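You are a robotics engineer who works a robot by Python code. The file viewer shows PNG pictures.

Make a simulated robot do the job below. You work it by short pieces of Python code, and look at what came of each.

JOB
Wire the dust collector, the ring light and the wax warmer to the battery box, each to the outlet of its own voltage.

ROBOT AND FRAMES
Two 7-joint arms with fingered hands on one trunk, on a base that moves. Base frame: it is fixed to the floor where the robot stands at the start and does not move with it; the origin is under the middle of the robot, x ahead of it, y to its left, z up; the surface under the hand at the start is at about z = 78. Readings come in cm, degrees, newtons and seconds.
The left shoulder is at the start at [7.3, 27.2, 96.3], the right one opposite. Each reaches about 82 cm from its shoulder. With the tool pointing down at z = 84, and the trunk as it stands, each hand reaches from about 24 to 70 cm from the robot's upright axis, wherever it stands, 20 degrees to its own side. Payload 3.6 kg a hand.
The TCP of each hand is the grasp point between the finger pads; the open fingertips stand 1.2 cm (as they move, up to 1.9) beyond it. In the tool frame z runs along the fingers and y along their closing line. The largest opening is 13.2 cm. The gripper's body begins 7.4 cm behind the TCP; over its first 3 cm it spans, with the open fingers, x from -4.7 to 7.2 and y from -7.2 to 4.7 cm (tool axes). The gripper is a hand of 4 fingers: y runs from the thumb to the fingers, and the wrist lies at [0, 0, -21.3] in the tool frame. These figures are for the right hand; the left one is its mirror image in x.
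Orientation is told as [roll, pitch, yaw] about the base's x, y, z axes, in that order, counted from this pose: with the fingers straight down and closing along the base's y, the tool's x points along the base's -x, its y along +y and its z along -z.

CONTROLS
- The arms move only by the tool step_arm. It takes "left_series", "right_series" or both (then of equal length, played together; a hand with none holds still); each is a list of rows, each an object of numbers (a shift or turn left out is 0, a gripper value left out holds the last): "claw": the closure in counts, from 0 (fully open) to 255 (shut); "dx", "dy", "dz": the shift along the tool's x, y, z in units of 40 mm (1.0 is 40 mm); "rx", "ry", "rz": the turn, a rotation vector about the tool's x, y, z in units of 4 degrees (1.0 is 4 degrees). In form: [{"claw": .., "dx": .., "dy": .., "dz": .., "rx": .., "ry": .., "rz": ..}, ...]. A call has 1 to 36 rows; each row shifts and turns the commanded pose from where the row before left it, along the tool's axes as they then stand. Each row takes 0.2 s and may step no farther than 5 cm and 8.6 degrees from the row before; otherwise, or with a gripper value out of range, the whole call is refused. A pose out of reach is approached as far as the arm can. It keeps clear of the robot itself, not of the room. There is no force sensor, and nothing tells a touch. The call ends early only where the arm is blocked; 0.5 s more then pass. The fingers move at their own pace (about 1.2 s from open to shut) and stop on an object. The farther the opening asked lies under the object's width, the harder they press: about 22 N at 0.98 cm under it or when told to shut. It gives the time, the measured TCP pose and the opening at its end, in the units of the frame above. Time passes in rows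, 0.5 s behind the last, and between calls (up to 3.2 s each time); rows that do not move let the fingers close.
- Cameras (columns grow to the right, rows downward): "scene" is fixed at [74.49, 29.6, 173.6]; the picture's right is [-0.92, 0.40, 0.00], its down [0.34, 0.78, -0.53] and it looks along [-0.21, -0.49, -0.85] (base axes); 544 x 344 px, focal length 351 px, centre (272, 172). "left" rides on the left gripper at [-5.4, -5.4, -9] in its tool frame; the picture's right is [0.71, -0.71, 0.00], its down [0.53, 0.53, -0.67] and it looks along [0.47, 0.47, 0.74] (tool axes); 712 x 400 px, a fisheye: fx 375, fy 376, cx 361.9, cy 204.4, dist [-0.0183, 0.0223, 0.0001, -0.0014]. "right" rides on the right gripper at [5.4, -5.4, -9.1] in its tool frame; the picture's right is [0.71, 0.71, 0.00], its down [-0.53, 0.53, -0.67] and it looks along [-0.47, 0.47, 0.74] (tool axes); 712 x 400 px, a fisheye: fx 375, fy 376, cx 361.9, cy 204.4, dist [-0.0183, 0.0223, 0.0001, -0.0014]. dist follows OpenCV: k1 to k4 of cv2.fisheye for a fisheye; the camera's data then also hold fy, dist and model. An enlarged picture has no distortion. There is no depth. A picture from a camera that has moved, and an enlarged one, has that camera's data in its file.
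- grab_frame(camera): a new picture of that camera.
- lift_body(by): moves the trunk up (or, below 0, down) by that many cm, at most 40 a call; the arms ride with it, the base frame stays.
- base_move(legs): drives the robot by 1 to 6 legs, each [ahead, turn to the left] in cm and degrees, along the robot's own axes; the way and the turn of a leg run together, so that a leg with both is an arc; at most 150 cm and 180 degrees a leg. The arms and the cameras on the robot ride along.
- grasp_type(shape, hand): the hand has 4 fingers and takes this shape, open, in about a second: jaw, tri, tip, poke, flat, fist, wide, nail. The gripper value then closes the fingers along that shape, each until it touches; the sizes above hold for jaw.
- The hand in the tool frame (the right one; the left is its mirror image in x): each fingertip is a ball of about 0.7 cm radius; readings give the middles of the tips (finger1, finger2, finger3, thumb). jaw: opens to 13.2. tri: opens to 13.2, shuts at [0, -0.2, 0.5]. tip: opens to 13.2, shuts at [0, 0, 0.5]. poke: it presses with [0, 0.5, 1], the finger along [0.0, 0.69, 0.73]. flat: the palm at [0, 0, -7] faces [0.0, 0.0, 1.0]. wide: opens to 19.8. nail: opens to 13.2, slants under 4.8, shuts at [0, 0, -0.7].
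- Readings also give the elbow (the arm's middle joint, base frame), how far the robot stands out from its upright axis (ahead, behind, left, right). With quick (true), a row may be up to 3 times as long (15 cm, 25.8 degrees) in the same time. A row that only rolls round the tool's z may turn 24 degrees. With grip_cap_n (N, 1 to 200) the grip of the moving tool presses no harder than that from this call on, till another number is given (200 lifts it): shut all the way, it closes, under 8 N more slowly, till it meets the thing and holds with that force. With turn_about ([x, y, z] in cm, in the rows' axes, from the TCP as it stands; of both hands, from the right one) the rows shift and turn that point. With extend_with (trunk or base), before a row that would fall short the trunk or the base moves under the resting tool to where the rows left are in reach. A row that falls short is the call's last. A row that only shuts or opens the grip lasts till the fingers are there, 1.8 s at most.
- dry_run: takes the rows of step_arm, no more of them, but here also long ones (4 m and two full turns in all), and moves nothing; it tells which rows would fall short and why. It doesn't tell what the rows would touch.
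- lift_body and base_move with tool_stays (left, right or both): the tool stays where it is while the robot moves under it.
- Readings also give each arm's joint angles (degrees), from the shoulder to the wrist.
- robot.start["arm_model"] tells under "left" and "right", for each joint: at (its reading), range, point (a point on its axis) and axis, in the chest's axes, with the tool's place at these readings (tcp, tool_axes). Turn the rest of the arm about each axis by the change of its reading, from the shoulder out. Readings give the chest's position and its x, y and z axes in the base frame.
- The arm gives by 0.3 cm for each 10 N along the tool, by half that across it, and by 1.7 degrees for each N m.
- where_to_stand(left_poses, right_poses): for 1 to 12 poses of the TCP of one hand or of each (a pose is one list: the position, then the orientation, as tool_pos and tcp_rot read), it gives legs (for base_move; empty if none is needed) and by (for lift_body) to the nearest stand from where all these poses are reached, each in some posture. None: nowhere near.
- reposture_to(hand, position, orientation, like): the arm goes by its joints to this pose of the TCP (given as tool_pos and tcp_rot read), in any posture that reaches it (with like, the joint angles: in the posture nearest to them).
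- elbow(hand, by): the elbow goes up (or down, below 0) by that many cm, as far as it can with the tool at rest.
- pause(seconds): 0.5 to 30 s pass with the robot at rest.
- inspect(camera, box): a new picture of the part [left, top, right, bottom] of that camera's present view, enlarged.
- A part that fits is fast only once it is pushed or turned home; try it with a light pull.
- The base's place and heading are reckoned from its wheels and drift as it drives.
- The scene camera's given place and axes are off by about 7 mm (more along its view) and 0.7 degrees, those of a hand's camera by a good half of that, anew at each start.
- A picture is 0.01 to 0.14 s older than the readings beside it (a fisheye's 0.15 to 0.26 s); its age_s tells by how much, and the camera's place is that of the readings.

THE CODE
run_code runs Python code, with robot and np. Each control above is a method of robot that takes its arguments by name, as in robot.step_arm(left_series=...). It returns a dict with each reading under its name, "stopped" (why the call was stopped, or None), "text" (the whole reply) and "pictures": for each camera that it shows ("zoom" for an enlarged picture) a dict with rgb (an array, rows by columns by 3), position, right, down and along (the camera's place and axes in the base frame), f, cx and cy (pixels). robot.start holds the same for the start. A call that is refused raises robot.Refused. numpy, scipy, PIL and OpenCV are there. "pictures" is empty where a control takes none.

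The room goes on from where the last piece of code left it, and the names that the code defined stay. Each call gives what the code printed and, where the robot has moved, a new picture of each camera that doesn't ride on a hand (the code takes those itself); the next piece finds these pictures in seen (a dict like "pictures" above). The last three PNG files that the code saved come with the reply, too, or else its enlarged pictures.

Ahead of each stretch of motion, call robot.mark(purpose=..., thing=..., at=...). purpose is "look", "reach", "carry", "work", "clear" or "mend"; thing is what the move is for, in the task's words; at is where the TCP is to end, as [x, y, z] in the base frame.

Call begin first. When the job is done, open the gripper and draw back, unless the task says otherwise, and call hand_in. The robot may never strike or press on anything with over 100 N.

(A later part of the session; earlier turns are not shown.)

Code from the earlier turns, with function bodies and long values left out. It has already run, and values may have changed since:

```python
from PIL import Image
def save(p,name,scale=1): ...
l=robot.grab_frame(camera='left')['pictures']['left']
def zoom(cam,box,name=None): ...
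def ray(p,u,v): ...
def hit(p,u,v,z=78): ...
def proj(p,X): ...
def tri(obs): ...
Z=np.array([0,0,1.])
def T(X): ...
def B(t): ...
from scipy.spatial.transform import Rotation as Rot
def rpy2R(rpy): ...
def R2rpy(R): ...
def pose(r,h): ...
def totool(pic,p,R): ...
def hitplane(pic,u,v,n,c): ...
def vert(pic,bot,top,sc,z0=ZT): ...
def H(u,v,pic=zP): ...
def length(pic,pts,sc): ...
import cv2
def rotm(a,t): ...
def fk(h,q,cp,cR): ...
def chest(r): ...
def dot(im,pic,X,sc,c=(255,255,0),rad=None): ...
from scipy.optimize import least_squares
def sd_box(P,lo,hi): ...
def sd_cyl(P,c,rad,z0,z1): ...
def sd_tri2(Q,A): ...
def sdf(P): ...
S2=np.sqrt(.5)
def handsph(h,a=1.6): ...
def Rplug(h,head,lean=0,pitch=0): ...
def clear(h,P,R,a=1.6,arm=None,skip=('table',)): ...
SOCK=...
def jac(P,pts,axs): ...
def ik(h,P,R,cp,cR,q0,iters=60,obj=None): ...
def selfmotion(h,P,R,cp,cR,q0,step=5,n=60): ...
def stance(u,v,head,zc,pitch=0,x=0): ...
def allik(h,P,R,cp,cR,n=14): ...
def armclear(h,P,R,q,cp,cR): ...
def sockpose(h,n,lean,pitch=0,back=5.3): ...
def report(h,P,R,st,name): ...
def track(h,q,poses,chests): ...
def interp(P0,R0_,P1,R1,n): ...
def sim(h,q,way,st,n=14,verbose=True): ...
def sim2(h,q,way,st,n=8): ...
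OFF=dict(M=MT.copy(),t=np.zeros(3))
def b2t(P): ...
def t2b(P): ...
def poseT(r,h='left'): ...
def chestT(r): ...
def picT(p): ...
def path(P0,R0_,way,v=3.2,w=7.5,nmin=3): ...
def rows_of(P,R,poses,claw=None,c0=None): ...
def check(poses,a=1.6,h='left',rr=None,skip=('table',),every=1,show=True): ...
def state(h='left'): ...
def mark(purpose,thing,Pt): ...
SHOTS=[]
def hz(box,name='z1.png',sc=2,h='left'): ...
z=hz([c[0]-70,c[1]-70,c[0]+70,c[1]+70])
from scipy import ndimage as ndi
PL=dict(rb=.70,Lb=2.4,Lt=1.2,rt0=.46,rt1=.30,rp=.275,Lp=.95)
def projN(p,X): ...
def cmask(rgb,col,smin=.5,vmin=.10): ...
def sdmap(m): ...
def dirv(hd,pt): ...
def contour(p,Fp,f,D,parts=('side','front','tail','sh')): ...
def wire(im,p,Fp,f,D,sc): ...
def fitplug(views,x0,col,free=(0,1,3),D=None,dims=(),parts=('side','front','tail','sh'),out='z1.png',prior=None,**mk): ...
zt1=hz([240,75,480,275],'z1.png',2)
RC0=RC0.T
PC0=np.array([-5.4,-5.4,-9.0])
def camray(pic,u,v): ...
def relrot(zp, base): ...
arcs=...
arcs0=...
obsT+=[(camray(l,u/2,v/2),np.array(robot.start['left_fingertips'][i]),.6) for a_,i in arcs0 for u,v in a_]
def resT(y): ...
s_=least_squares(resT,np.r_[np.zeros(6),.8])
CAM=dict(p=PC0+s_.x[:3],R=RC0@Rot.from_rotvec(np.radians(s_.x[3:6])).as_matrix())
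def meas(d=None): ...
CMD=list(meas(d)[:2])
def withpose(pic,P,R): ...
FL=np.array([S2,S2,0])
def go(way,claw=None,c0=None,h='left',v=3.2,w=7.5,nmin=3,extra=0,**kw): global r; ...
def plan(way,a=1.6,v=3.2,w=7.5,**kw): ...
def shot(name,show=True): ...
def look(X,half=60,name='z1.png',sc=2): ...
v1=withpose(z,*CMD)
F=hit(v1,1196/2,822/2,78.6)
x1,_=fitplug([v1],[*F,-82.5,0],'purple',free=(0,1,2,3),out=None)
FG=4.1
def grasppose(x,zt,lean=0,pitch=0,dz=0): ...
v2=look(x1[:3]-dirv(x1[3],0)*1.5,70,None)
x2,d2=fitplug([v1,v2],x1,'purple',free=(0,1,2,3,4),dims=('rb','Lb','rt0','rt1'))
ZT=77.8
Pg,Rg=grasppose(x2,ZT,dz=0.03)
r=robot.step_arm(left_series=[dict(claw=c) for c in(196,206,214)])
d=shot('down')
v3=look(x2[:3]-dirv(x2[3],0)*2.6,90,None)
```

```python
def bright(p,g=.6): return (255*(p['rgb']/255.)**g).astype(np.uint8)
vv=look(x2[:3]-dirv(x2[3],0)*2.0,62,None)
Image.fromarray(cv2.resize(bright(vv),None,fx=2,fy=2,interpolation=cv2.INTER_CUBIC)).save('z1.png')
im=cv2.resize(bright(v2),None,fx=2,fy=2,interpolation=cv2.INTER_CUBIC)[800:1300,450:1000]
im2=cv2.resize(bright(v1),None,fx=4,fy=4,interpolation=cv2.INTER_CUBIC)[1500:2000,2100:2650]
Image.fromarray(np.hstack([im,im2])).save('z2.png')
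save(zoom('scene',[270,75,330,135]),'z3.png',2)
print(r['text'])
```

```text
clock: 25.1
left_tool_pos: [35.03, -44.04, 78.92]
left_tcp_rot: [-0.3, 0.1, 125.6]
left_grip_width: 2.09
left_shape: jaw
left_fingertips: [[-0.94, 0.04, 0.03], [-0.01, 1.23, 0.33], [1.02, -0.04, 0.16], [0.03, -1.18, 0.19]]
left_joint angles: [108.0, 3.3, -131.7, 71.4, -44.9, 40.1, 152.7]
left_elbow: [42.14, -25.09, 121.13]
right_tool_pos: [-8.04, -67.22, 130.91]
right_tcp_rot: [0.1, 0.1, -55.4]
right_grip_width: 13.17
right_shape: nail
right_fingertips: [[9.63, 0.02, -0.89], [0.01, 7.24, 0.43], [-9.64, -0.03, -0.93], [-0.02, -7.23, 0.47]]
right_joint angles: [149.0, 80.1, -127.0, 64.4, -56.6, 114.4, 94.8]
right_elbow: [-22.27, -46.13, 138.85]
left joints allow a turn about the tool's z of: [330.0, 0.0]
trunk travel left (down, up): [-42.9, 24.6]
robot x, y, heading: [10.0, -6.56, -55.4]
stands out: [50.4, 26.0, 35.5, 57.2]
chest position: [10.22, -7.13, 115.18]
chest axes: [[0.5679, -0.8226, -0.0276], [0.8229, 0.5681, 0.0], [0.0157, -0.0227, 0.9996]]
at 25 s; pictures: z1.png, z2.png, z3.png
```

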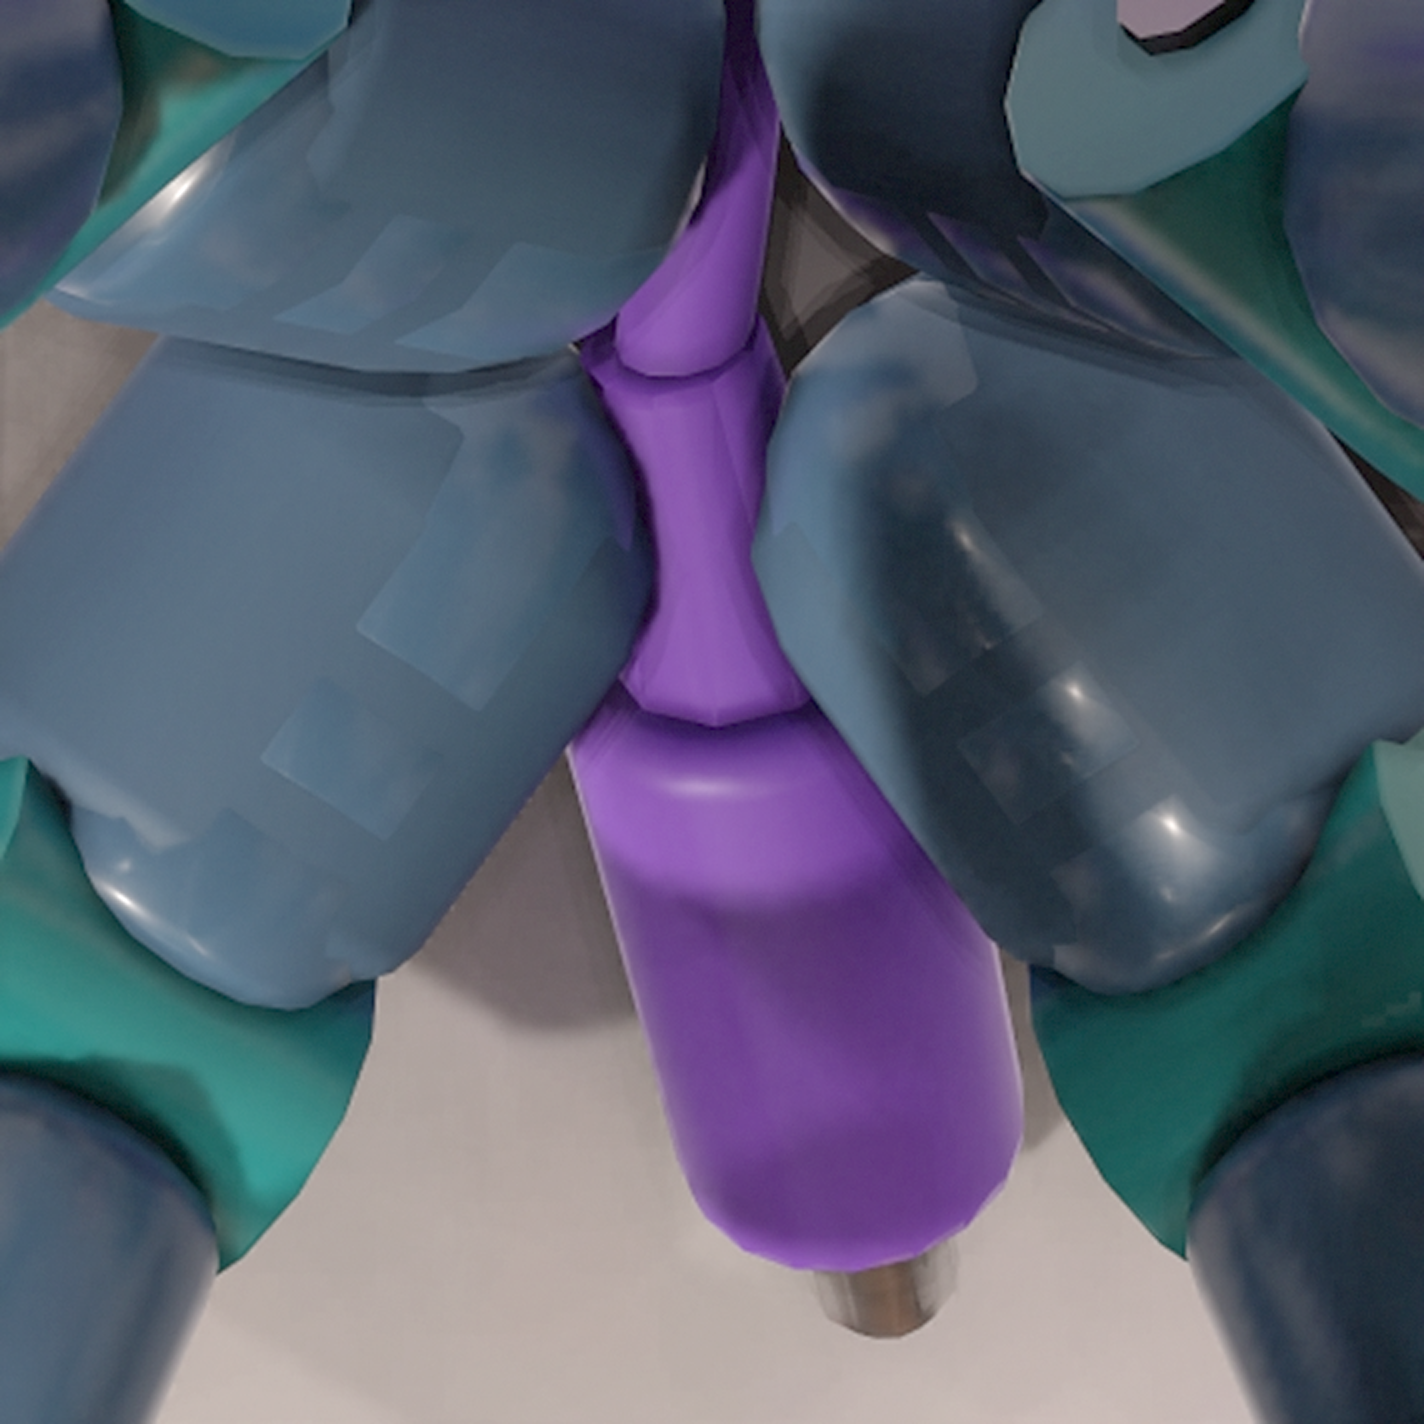

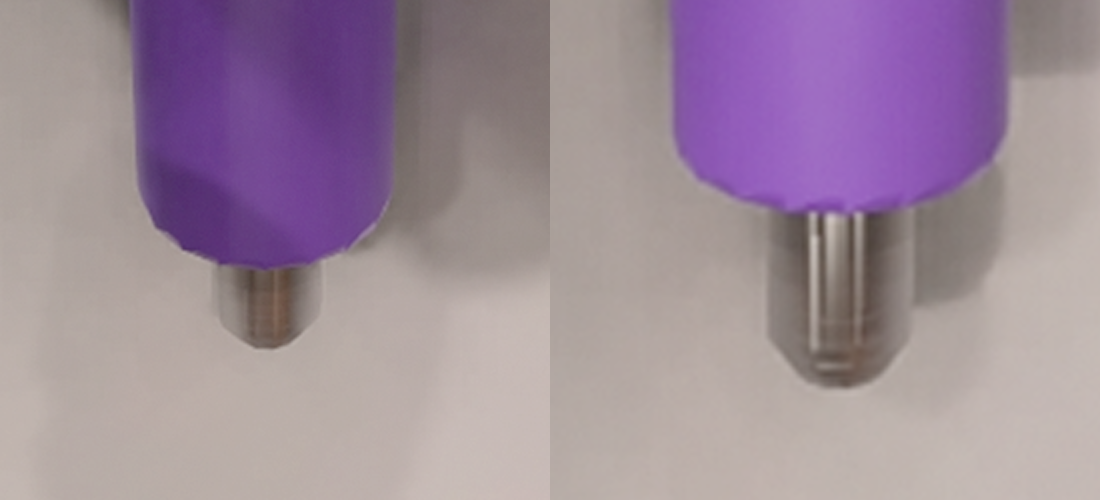

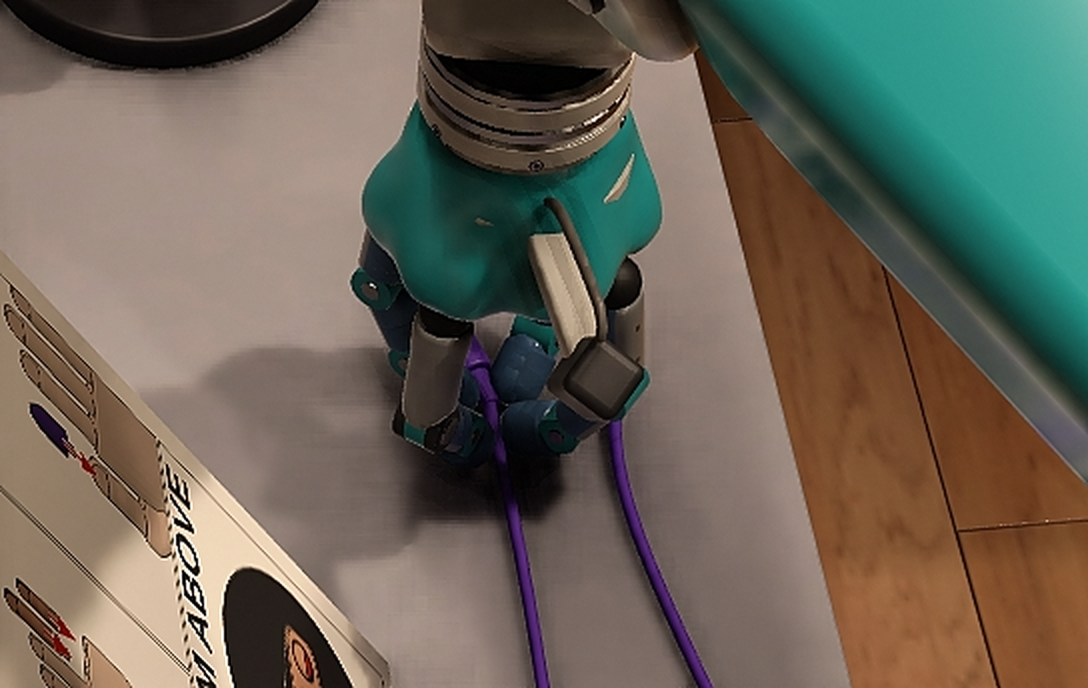

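```python
def circ(Fp,f,s,rad,n=180):
    e1=np.cross(f,[0.01,0.02,1.]);e1/=np.linalg.norm(e1);e2=np.cross(f,e1);a=np.linspace(0,2*np.pi,n)
    return Fp+f*s+rad*(np.outer(np.cos(a),e1)+np.outer(np.sin(a),e2))
def pinout(p,Fp,f,D):
    X=np.r_[circ(Fp,f,0,D['rp'],60),circ(Fp,f,D['Lp']-D['Lc'],D['rp'],60),circ(Fp,f,D['Lp'],D['rq'],60)]
    return cv2.convexHull(projN(p,X).astype(np.float32))
def pindist(p,Fp,f,D,pts):
    H=pinout(p,Fp,f,D)[:,0].astype(float);A=H;Bq=np.roll(H,-1,0);E=Bq-A;L=np.linalg.norm(E,axis=1);ok=L>1e-3
    N=np.c_[E[ok,1],-E[ok,0]]/L[ok,None];N*=np.sign(((A[ok]-H.mean(0))*N).sum(1))[:,None]
    return np.array([((q-A[ok])*N).sum(1).max() for q in np.array(pts,float)])
pin2=[((450+u)/2,(800+v)/2) for u,v in[(214,280),(217,312),(230,332),(250,346),(268,350),(288,345),(307,331),(320,310),(322,280)]]
pin1=[((2100+u-550)/4,(1500+v)/4) for u,v in[(766,240),(767,330),(785,362),(812,383),(840,389),(868,383),(895,360),(913,330),(916,240)]]
ff=dirv(x2[3],x2[4])
def rp_(y):
    D=dict(PL,rp=y[0],Lp=y[1],Lc=y[2],rq=y[3]);return np.r_[pindist(v1,x2[:3],ff,D,pin1),pindist(v2,x2[:3],ff,D,pin2)]
s_=least_squares(rp_,[.27,.97,.25,.14],diff_step=1e-2);print(s_.x.round(3),s_.fun.round(1))
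PL.update(rp=s_.x[0],Lp=s_.x[1],Lc=s_.x[2],rq=s_.x[3])
def fitman(p,x0,man,D=None,out='z1.png',extra=None):
    """man: body (outline points), pin (outline points), circles [(s,rad,points)] ; pixel units of p"""
    D=D or PL
    def bodydist(Fp,f,pts):
        return pindist(p,Fp-f*(D['Lb']-.1),f,dict(rp=D['rb'],Lp=D['Lb']-.1,Lc=.01,rq=D['rb']),pts)
    def res(x):
        f=dirv(x[3],x[4]);o=[bodydist(x[:3],f,man['body'])]
        if man.get('pin'): o.append(pindist(p,x[:3],f,D,man['pin']))
        for s,rad,pts in man.get('circles',[]):
            C=projN(p,circ(x[:3],f,s,rad,720));o.append(np.array([np.linalg.norm(C-q,axis=1).min() for q in np.array(pts)])*.5)
        if extra: o.append(extra(x))
        return np.concatenate(o)
    def J(x):
        h=np.array([.01,.01,.01,.2,.2]);return np.array([(res(x+np.eye(5)[i]*h[i])-res(x-np.eye(5)[i]*h[i]))/(2*h[i]) for i in range(5)]).T
    s=least_squares(res,np.array(x0,float),jac=J,loss='soft_l1',f_scale=1.5,x_scale=[.1,.1,.1,2,2]);x=s.x
    Jm=J(x);print('fit',x.round(2),'rms',np.sqrt((s.fun**2).mean()).round(2),'sd',np.sqrt(np.diag(np.linalg.pinv(Jm.T@Jm))).round(2))
    if out: overlay(p,x,out)
    return x
def overlay(p,x,out='z1.png',D=None,marks=()):
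    D=D or PL;f=dirv(x[3],x[4]);im=cv2.resize(bright(p),None,fx=2,fy=2,interpolation=cv2.INTER_CUBIC)
    for s,rad in((0,D['rb']),(-D['Lb']+.1,D['rb']),(-D['Lb'],D['rt0']),(-D['Lb']-D['Lt'],D['rt1'])):
        cv2.polylines(im,[(projN(p,circ(x[:3],f,s,rad))*2).round().astype(np.int32)],True,(255,255,0),1,cv2.LINE_AA)
    cv2.polylines(im,[(pinout(p,x[:3],f,D)*2).round().astype(np.int32)],True,(0,255,0),1,cv2.LINE_AA)
    for X in marks: cv2.polylines(im,[(projN(p,X)*2).round().astype(np.int32)],True,(255,0,0),1,cv2.LINE_AA)
    Image.fromarray(im).save(out)
h2=lambda L:[(u/2,v/2) for u,v in L]
man=dict(body=h2([(570,755),(600,865),(635,995),(665,1105),(692,1195),(745,1248),(810,1270),(870,1271),(930,1250),(985,1208),(1020,1140),(1020,1090),(1005,985)]),pin=h2([(815,1280),(828,1312),(855,1332),(888,1339),(920,1330),(948,1303),(958,1270)]),circles=[(-2.4,.41,h2([(628,690),(660,713),(715,724),(770,717),(805,700)])),(-3.66,.272,h2([(610,385),(660,392),(710,380),(750,350)]))])
xx=fitman(vv,[47.3,-36,78.4,-73,3],man)
```

```text
[0.271 0.912 0.142 0.208] [-0.3 -0.4 -1.  -0.6  0.2 -0.1  0.1  0.9  1.4 -0.8 -0.4 -0.1  0.   0.7
  0.   0.3  0.2 -0.1]
fit [ 47.32 -35.63  78.54 -73.05   0.23] rms 1.18 sd [0.01 0.04 0.03 0.12 0.23]
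at 25 s; pictures: z1.png
```

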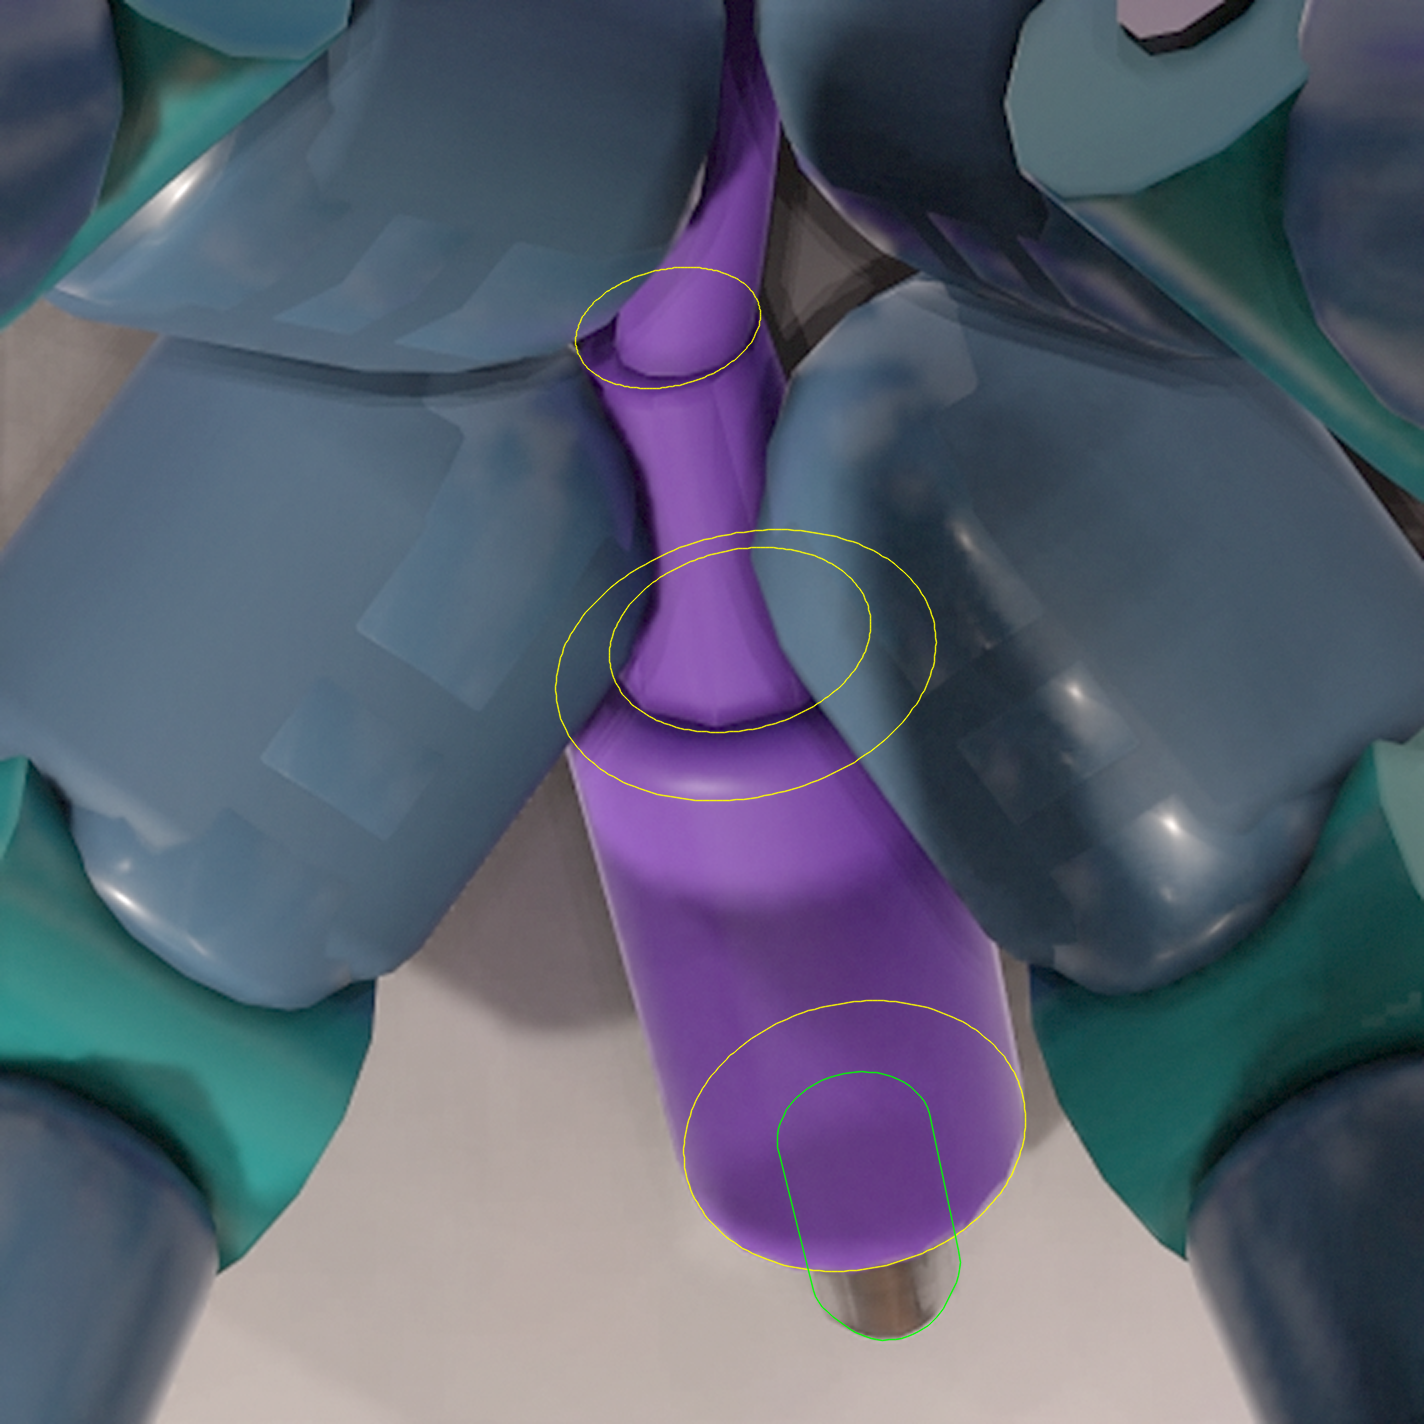

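```python
def inhand(x):
    P,R=CMD;f=R.T@dirv(x[3],x[4]);p=R.T@(x[:3]-P);Lf=np.cross([0,0,-1.],FL)
    print('in hand: F %.2f left %.2f below TCP %.2f  yaw %.1f nose-up %.1f'%(p@FL,p@Lf,p[2],np.degrees(np.arctan2(f@Lf,f@FL)),np.degrees(np.arcsin(-f[2]))));return p,f
def fromhand(p,f,P=None,R=None):
    if P is None: P,R=CMD
    g=R@f;return np.r_[P+R@p,np.degrees(np.arctan2(g[1],g[0])),np.degrees(np.arcsin(g[2]))]
inhand(xx)
r=robot.step_arm(left_series=[dict(dz=-.06,claw=235),dict(claw=255)],grip_cap_n=15);CMD[0]=CMD[0]-CMD[1][:,2]*.24;state();print(r['left_fingertips'])
d=shot('shut',False);va=look(xx[:3]-dirv(xx[3],0)*2.0,62,None)
ph,fh=inhand(xx)
mark('carry','plug of the purple cable',SOCK['dust'][0]-[5,0,0])
go([(CMD[0]+Z*3,CMD[1])],v=.9);print(r['left_fingertips'])
d=shot('lifted');xx2=fromhand(ph,fh);vb=look(xx2[:3]-dirv(xx2[3],0)*2.0,62,None)
Image.fromarray(bright(va)).save('z1.png');Image.fromarray(cv2.resize(bright(vb),None,fx=2,fy=2,interpolation=cv2.INTER_CUBIC)).save('z2.png')
```

```text
in hand: F 4.02 left 0.48 below TCP 0.49  yaw 9.3 nose-up 0.2
t 26.4 stopped None P [ 46.36 -31.7   79.16] head -82.2 nose-up -0.1 up [-0.005 -0.003  1.   ] w 1.57 q [108.3, 3.5, -131.6, 71.7, -44.8, 40.2, 152.7] elbow [ 47.8 -11.2 121.3]
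[[-0.68, -0.02, 0.16], [0.01, 0.9, 0.25], [0.86, 0.01, 0.23], [-0.02, -0.98, 0.28]]
  cam-cmd [-0.   -0.11  0.04]
in hand: F 4.02 left 0.48 below TCP 0.73  yaw 9.3 nose-up 0.2
t 28.3 stopped None P [ 46.19 -31.69  82.15] head -82.2 nose-up -0.1 up [-0.005 -0.003  1.   ] w 1.23 q [112.2, 5.8, -130.1, 75.0, -43.7, 41.5, 152.8] elbow [ 47.6 -10.9 124.1]
  cmd [ 46.31 -31.71  82.27] read-cmd [[-0.12, 0.02, -0.12], [0.06, 0.03, 0.16]] rot [ 0.09 -0.23  0.11]
[[-0.77, 0.0, 0.26], [0.05, 1.03, 0.31], [0.91, 0.03, 0.27], [0.02, -0.95, 0.41]]
  cam-cmd [ 0.03 -0.09  0.06]
at 28 s; pictures: scene, l.png, z1.png, z2.png
```

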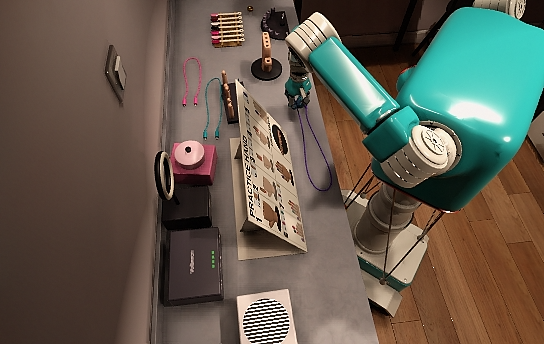

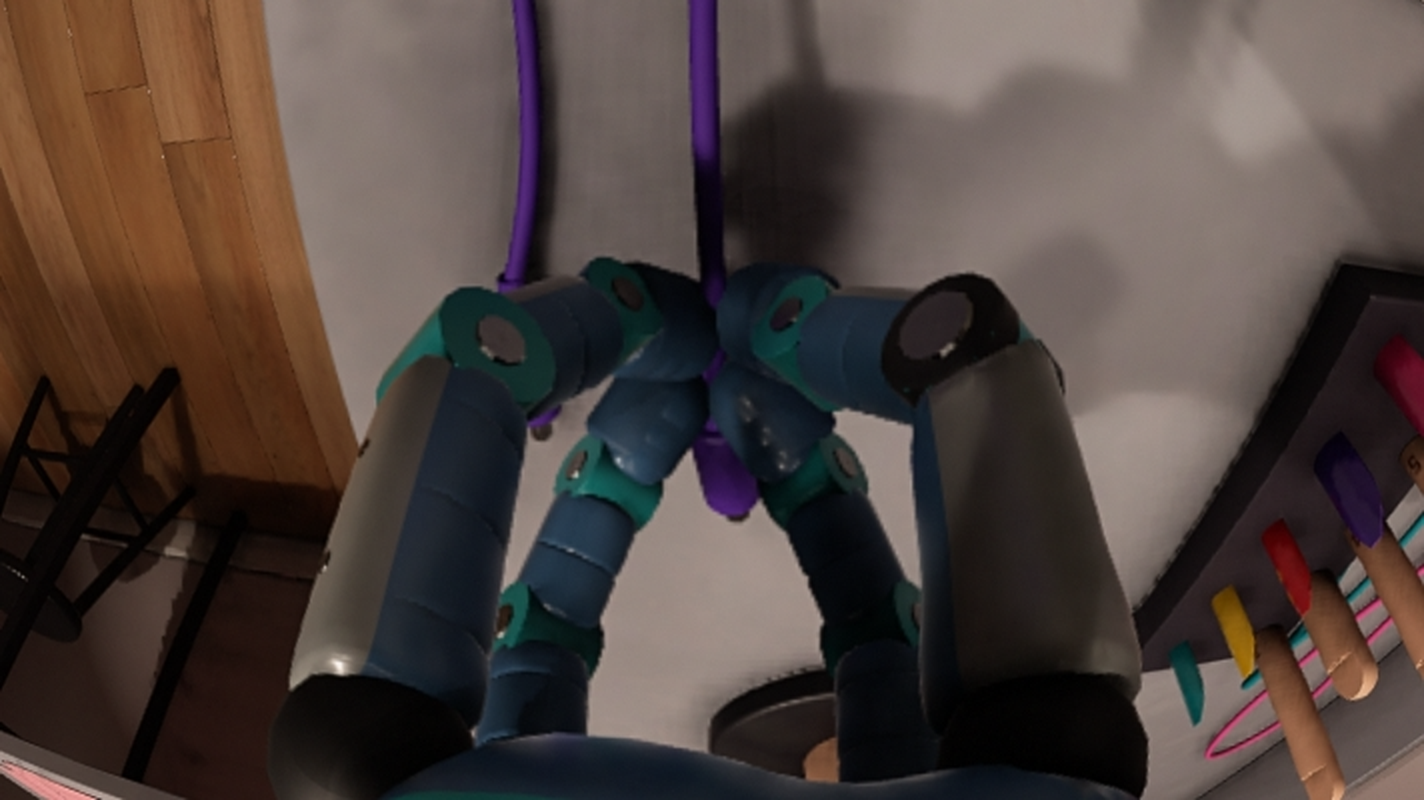

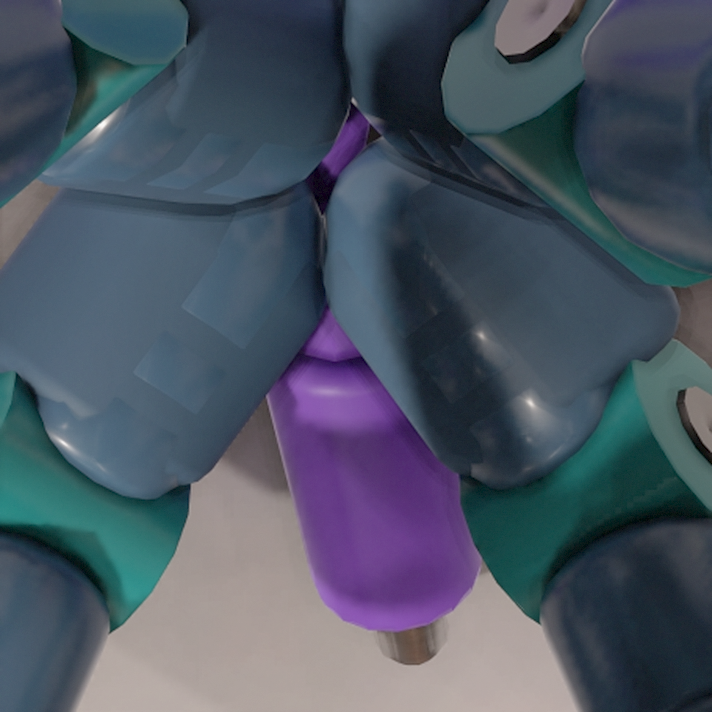

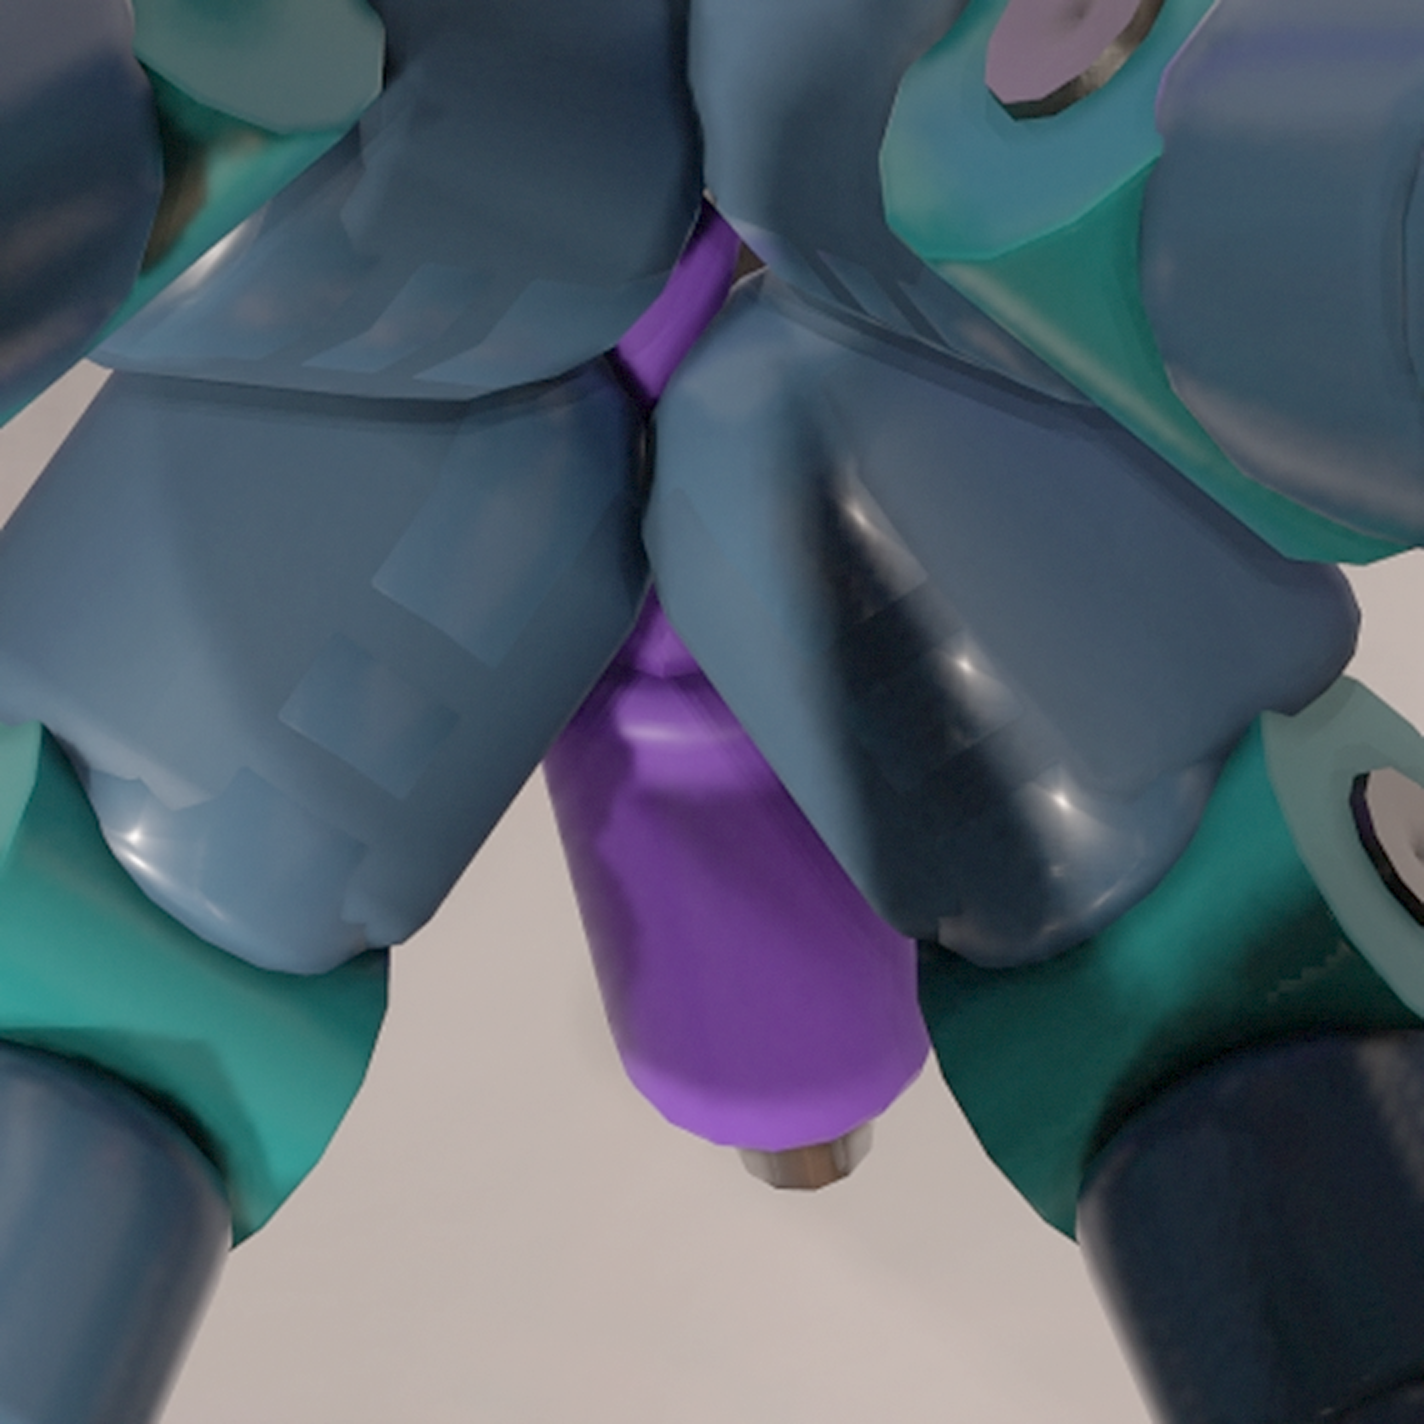

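```python
pt=withpose(d['pic'],np.zeros(3),np.eye(3))
for nm,pp,n in(('fL hub3',(577,464),[1,0,0]),('fR hub3',(846,460),[0,1,0]),('fL hub2',(505,618),[1,0,0]),('rL hub2',(501,340),[0,1,0]),('rL hub3',(626,291),[0,1,0])):
    print(nm,[hitplane(pt,pp[0]/2,pp[1]/2,n,c).round(2) for c in(-.65,-.8)])
for nm,pp,n in(('fL hub3',(524,509),[1,0,0]),('fR hub3',(901,511),[0,1,0]),('fL hub2',(466,652),[1,0,0]),('rL hub2',(396,287),[0,1,0]),('rL hub3',(525,213),[0,1,0])):
    print('open',nm,[hitplane(pt,pp[0]/2,pp[1]/2,n,c).round(2) for c in(-.65,-.8)])
mark('mend','plug of the purple cable',CMD[0]-Z*2.9)
P=CMD[0].copy();P[2]=79.38
go([(P,CMD[1])],v=1.2)
r=robot.step_arm(left_series=[dict(claw=180)]);state();print(r['left_fingertips'])
d=shot('reopen');v3=look(xx[:3]-dirv(xx[3],0)*1.7,62,None)
x3,_=fitplug([v3],xx,'purple',free=(0,1,2,3));inhand(x3)
```

```text
fL hub3 [array([-0.65,  2.43, -0.69]), array([-0.8 ,  2.17, -0.97])]
fR hub3 [array([ 2.36, -0.65, -0.68]), array([ 2.12, -0.8 , -0.95])]
fL hub2 [array([-0.65,  3.86, -3.01]), array([-0.8 ,  3.55, -3.2 ])]
rL hub2 [array([-3.58, -0.65, -3.06]), array([-3.63, -0.8 , -3.25])]
rL hub3 [array([-2.21, -0.65, -0.73]), array([-2.3 , -0.8 , -0.99])]
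open fL hub3 [array([-0.65,  3.98, -0.72]), array([-0.8 ,  3.67, -1.  ])]
open fR hub3 [array([ 3.86, -0.65, -0.88]), array([ 3.57, -0.8 , -1.15])]
open fL hub2 [array([-0.65,  5.06, -3.18]), array([-0.8 ,  4.71, -3.38])]
open rL hub2 [array([-4.78, -0.65, -3.32]), array([-4.79, -0.8 , -3.5 ])]
open rL hub3 [array([-3.89, -0.65, -0.71]), array([-3.93, -0.8 , -0.98])]
t 29.8 stopped None P [ 46.34 -31.65  79.28] head -82.2 nose-up -0.1 up [-0.004 -0.002  1.   ] w 1.23 q [108.6, 3.5, -131.7, 71.9, -44.5, 40.0, 152.7] elbow [ 47.8 -11.4 121.3]
  cmd [ 46.31 -31.71  79.38] read-cmd [[0.03, 0.06, -0.1], [0.16, 0.02, 0.17]] rot [ 0.01 -0.23  0.13]
t 30.7 stopped None P [ 46.33 -31.62  79.23] head -82.3 nose-up -0.1 up [-0.002 -0.003  1.   ] w 3.92 q [108.5, 3.5, -131.7, 71.9, -44.5, 40.1, 152.6] elbow [ 47.8 -11.4 121.3]
[[-2.58, 0.01, 0.48], [-0.02, 2.61, 0.51], [2.55, -0.04, 0.47], [0.01, -2.56, 0.47]]
  cam-cmd [ 0.08 -0.07  0.07]
fit [ 47.38 -36.35  78.23 -74.56   0.23] {} med res 0.72 inl 0.76
in hand: F 4.75 left 0.44 below TCP 1.15  yaw 7.8 nose-up 0.2
at 31 s; pictures: scene, l.png, z1.png
```

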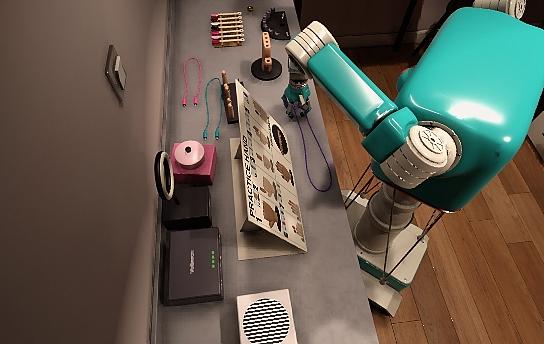

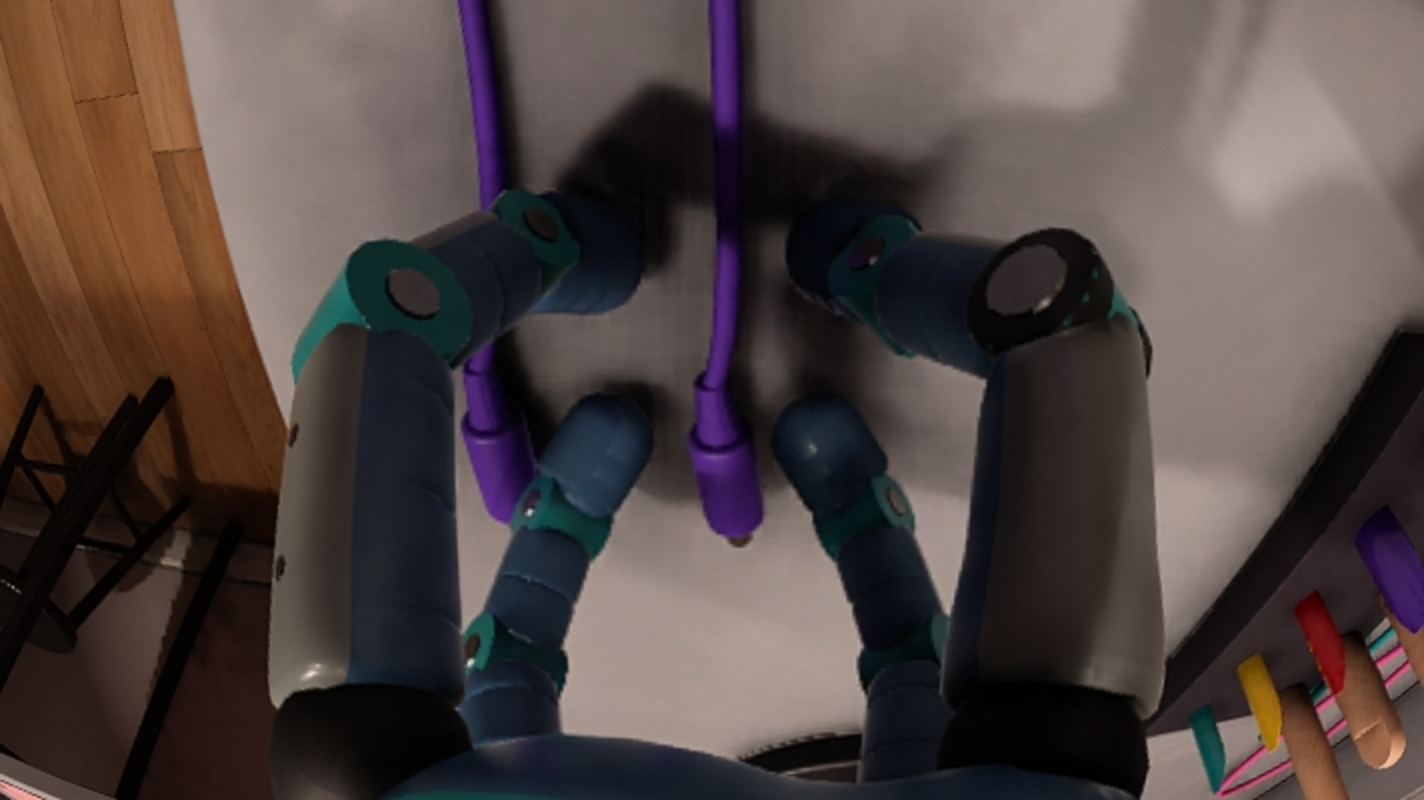

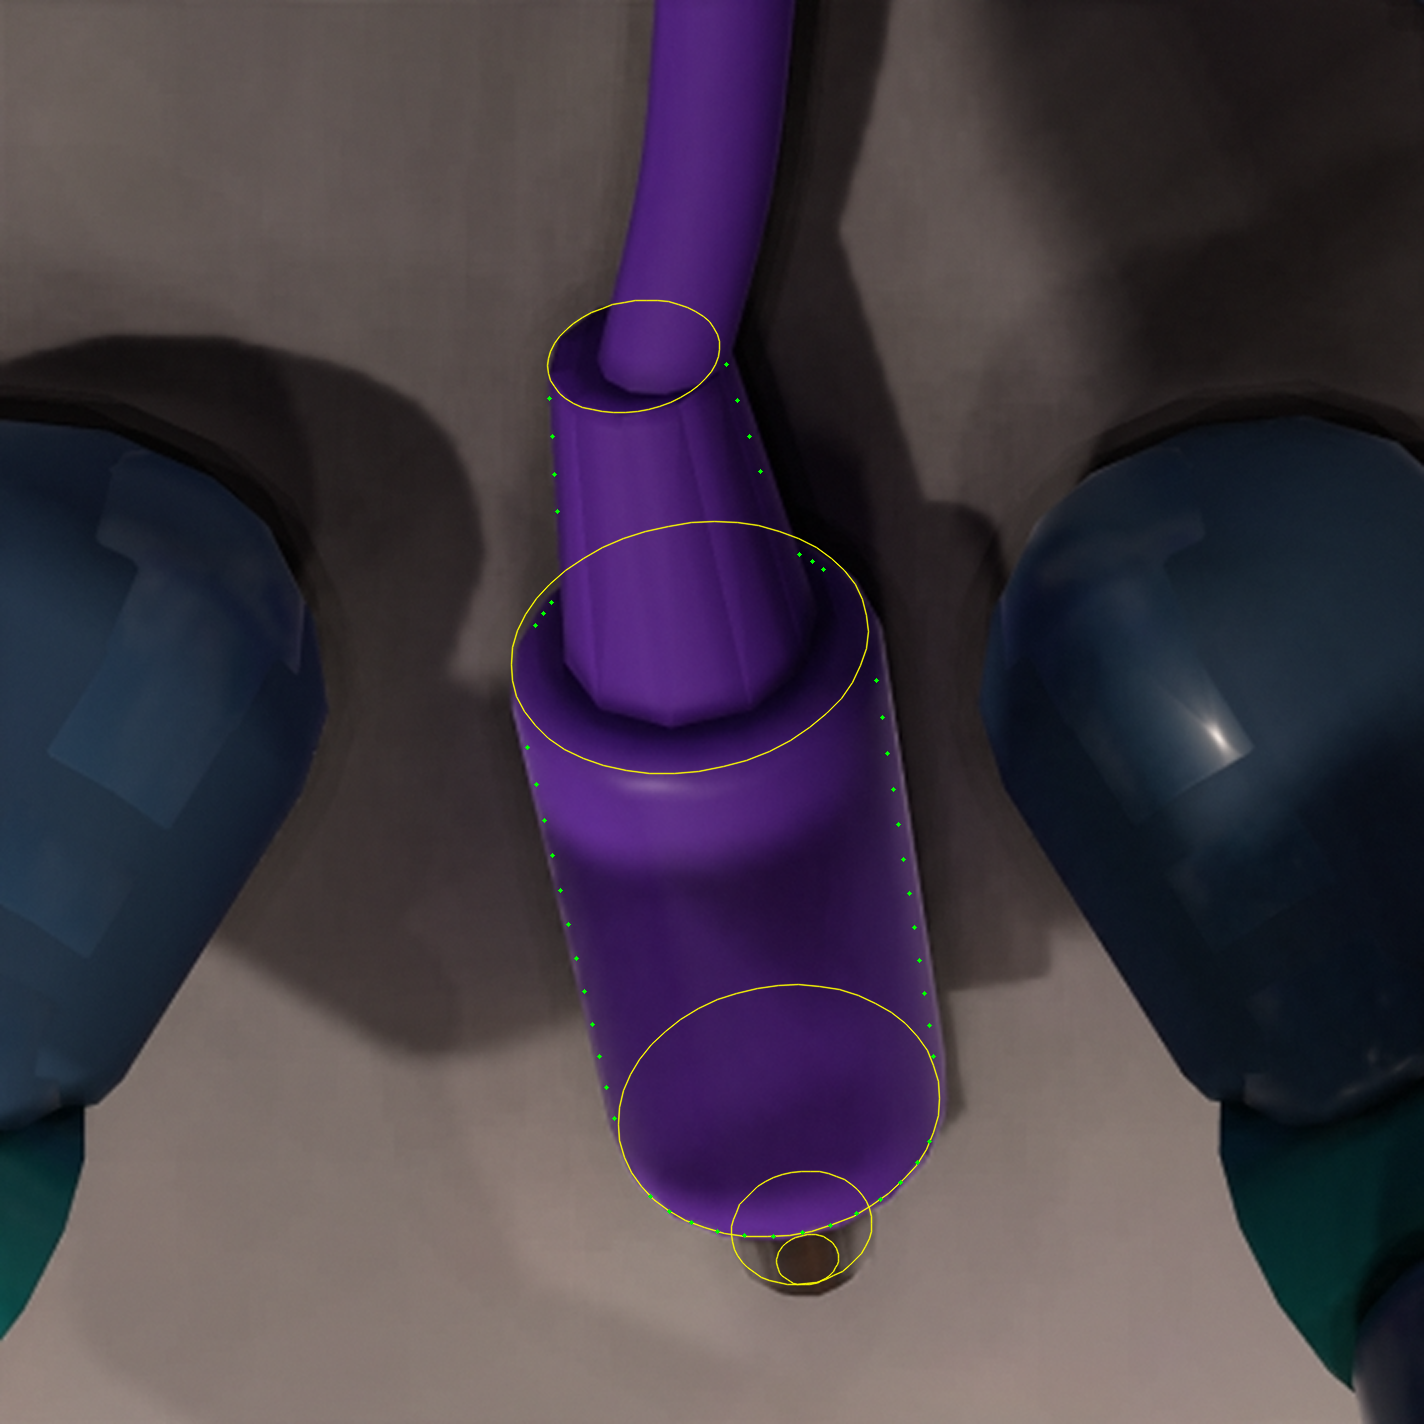

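```python
def edges_along(lab,Q,N,rng_,sig):
    ts=np.arange(-rng_-2,rng_+2.01,.5);out=[];st=[]
    for q,n in zip(Q,N):
        tg=np.array([-n[1],n[0]]);prof=0
        for k in(-2,0,2):
            pts=q+np.outer(ts,n)+k*tg-.5;prof=prof+np.stack([ndi.map_coordinates(lab[...,c],pts[:,::-1].T,order=1,mode='nearest') for c in range(3)],1)/3
        g=np.linalg.norm(ndi.gaussian_filter1d(prof,2,axis=0,order=1),axis=1);gw=g*np.exp(-.5*(ts/sig)**2);gw[:4]=0;gw[-4:]=0
        i=int(np.argmax(gw))
        while 0<i<len(g)-1 and max(g[i-1],g[i+1])>g[i]: i+=1 if g[i+1]>g[i-1] else -1
        out.append(q+ts[i]*n);st.append(g[i])
    return np.array(out),np.array(st)
def autofit(p,x0,col,free=(0,1,2,3,4),smax=2.1,usepin=True,tail=True,out='z1.png',extra=None,ranges=(14,7,4),marks=()):
    lab=cv2.cvtColor(bright(p),cv2.COLOR_RGB2LAB).astype(np.float32);m=cmask(p['rgb'],col,smin=.35,vmin=.05);x=np.array(x0,float);free=list(free);D=PL
    def model(x):
        Fp=x[:3];f=dirv(x[3],x[4]);o=p['position']-Fp;op=o-f*(o@f);dist=np.linalg.norm(op);e1=op/dist;e2=np.cross(f,e1);X=[];C=[];K=[]
        def add(s,rad,a,k,sn=0):
            dv=np.cos(a)*e1+np.sin(a)*e2;X.append(Fp+f*s+rad*dv);C.append(Fp+f*(s-sn)+rad*dv*(.9 if not sn else .9));K.append(k)
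        for sg in(1,-1):
            for s in np.linspace(-.15,-smax,12): add(s,D['rb'],sg*np.arccos(D['rb']/dist),0)
        for a in np.radians(np.linspace(-65,65,15)): add(0,D['rb']*.99,a,1)
        if usepin:
            for sg in(1,-1): add(D['Lp']-D['Lc']-.03,D['rp'],sg*np.arccos(D['rp']/dist),2)
            for a in np.radians(np.linspace(-40,40,7)): add(D['Lp'],D['rq'],a,2)
        if tail:
            for a in np.radians(np.linspace(-40,40,7)): add(-D['Lb'],D['rt0']*.98,a,3)
        Q=projN(p,np.array(X));return Q,np.array(K),np.array(X),f,e1,e2
    for rg in ranges:
        Q,K,X,f,e1,e2=model(x);N=[]
        for q,k,Xi in zip(Q,K,X):
            c=x[:3]+f*((Xi-x[:3])@f);rad=Xi-c;side=abs(rad@e2)/np.linalg.norm(rad)>.97
            tg=f if side else np.cross(f,rad);t2=projN(p,Xi+.02*tg/np.linalg.norm(tg))[0]-q;n=np.array([t2[1],-t2[0]])/np.linalg.norm(t2)
            if n@(q-projN(p,c)[0])<0:n=-n
            N.append(n)
        N=np.array(N);E,S=edges_along(lab,Q,N,rg,rg*.8)
        inn=ndi.map_coordinates(m.astype(float),(E-7*N)[:,::-1].T,order=0);outm=ndi.map_coordinates(m.astype(float),(E+7*N)[:,::-1].T,order=0)
        ok=(S>.35)&np.where(K<=1,(inn>.5)&(outm<.5),True)
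        def res(y):
            xx=x.copy();xx[free]=y;e=((model(xx)[0]-E)*N).sum(1)*np.where(K==3,.5,1);e=e[ok]
            return np.r_[e,extra(xx)] if extra else e
        s=least_squares(res,x[free],loss='cauchy',f_scale=max(.7,rg/5),x_scale=np.array([.1,.1,.1,2,2])[free]);x[free]=s.x
    e=s.fun;print('fit',x.round(2),'n',ok.sum(),'med',np.median(np.abs(e)).round(2),'inl',(np.abs(e)<1.5).mean().round(2))
    if out:
        overlay(p,x,out,marks=marks);im=np.array(Image.open(out))
        for q in E[ok]: cv2.circle(im,(int(round(q[0]*2)),int(round(q[1]*2))),2,(255,0,0),-1)
        Image.fromarray(im).save(out)
    return x
for vw in(v1,v2): autofit(vw,x2,'purple',out=None)
x0=x3.copy();dv=x0[:3]-v3['position'];x0[:3]=v3['position']+dv*(78.45-v3['position'][2])/dv[2]
x3=autofit(v3,x0,'purple');inhand(x3)
```

```text
fit [ 46.82 -35.59  78.75 -82.09  -2.32] n 55 med 0.16 inl 0.98
fit [ 46.82 -35.5   78.69 -82.25  -2.28] n 55 med 0.3 inl 0.95
fit [ 47.29 -35.74  78.71 -74.93  -2.24] n 55 med 0.34 inl 0.91
in hand: F 4.13 left 0.43 below TCP 0.67  yaw 7.4 nose-up -2.2
at 31 s; pictures: z1.png
```

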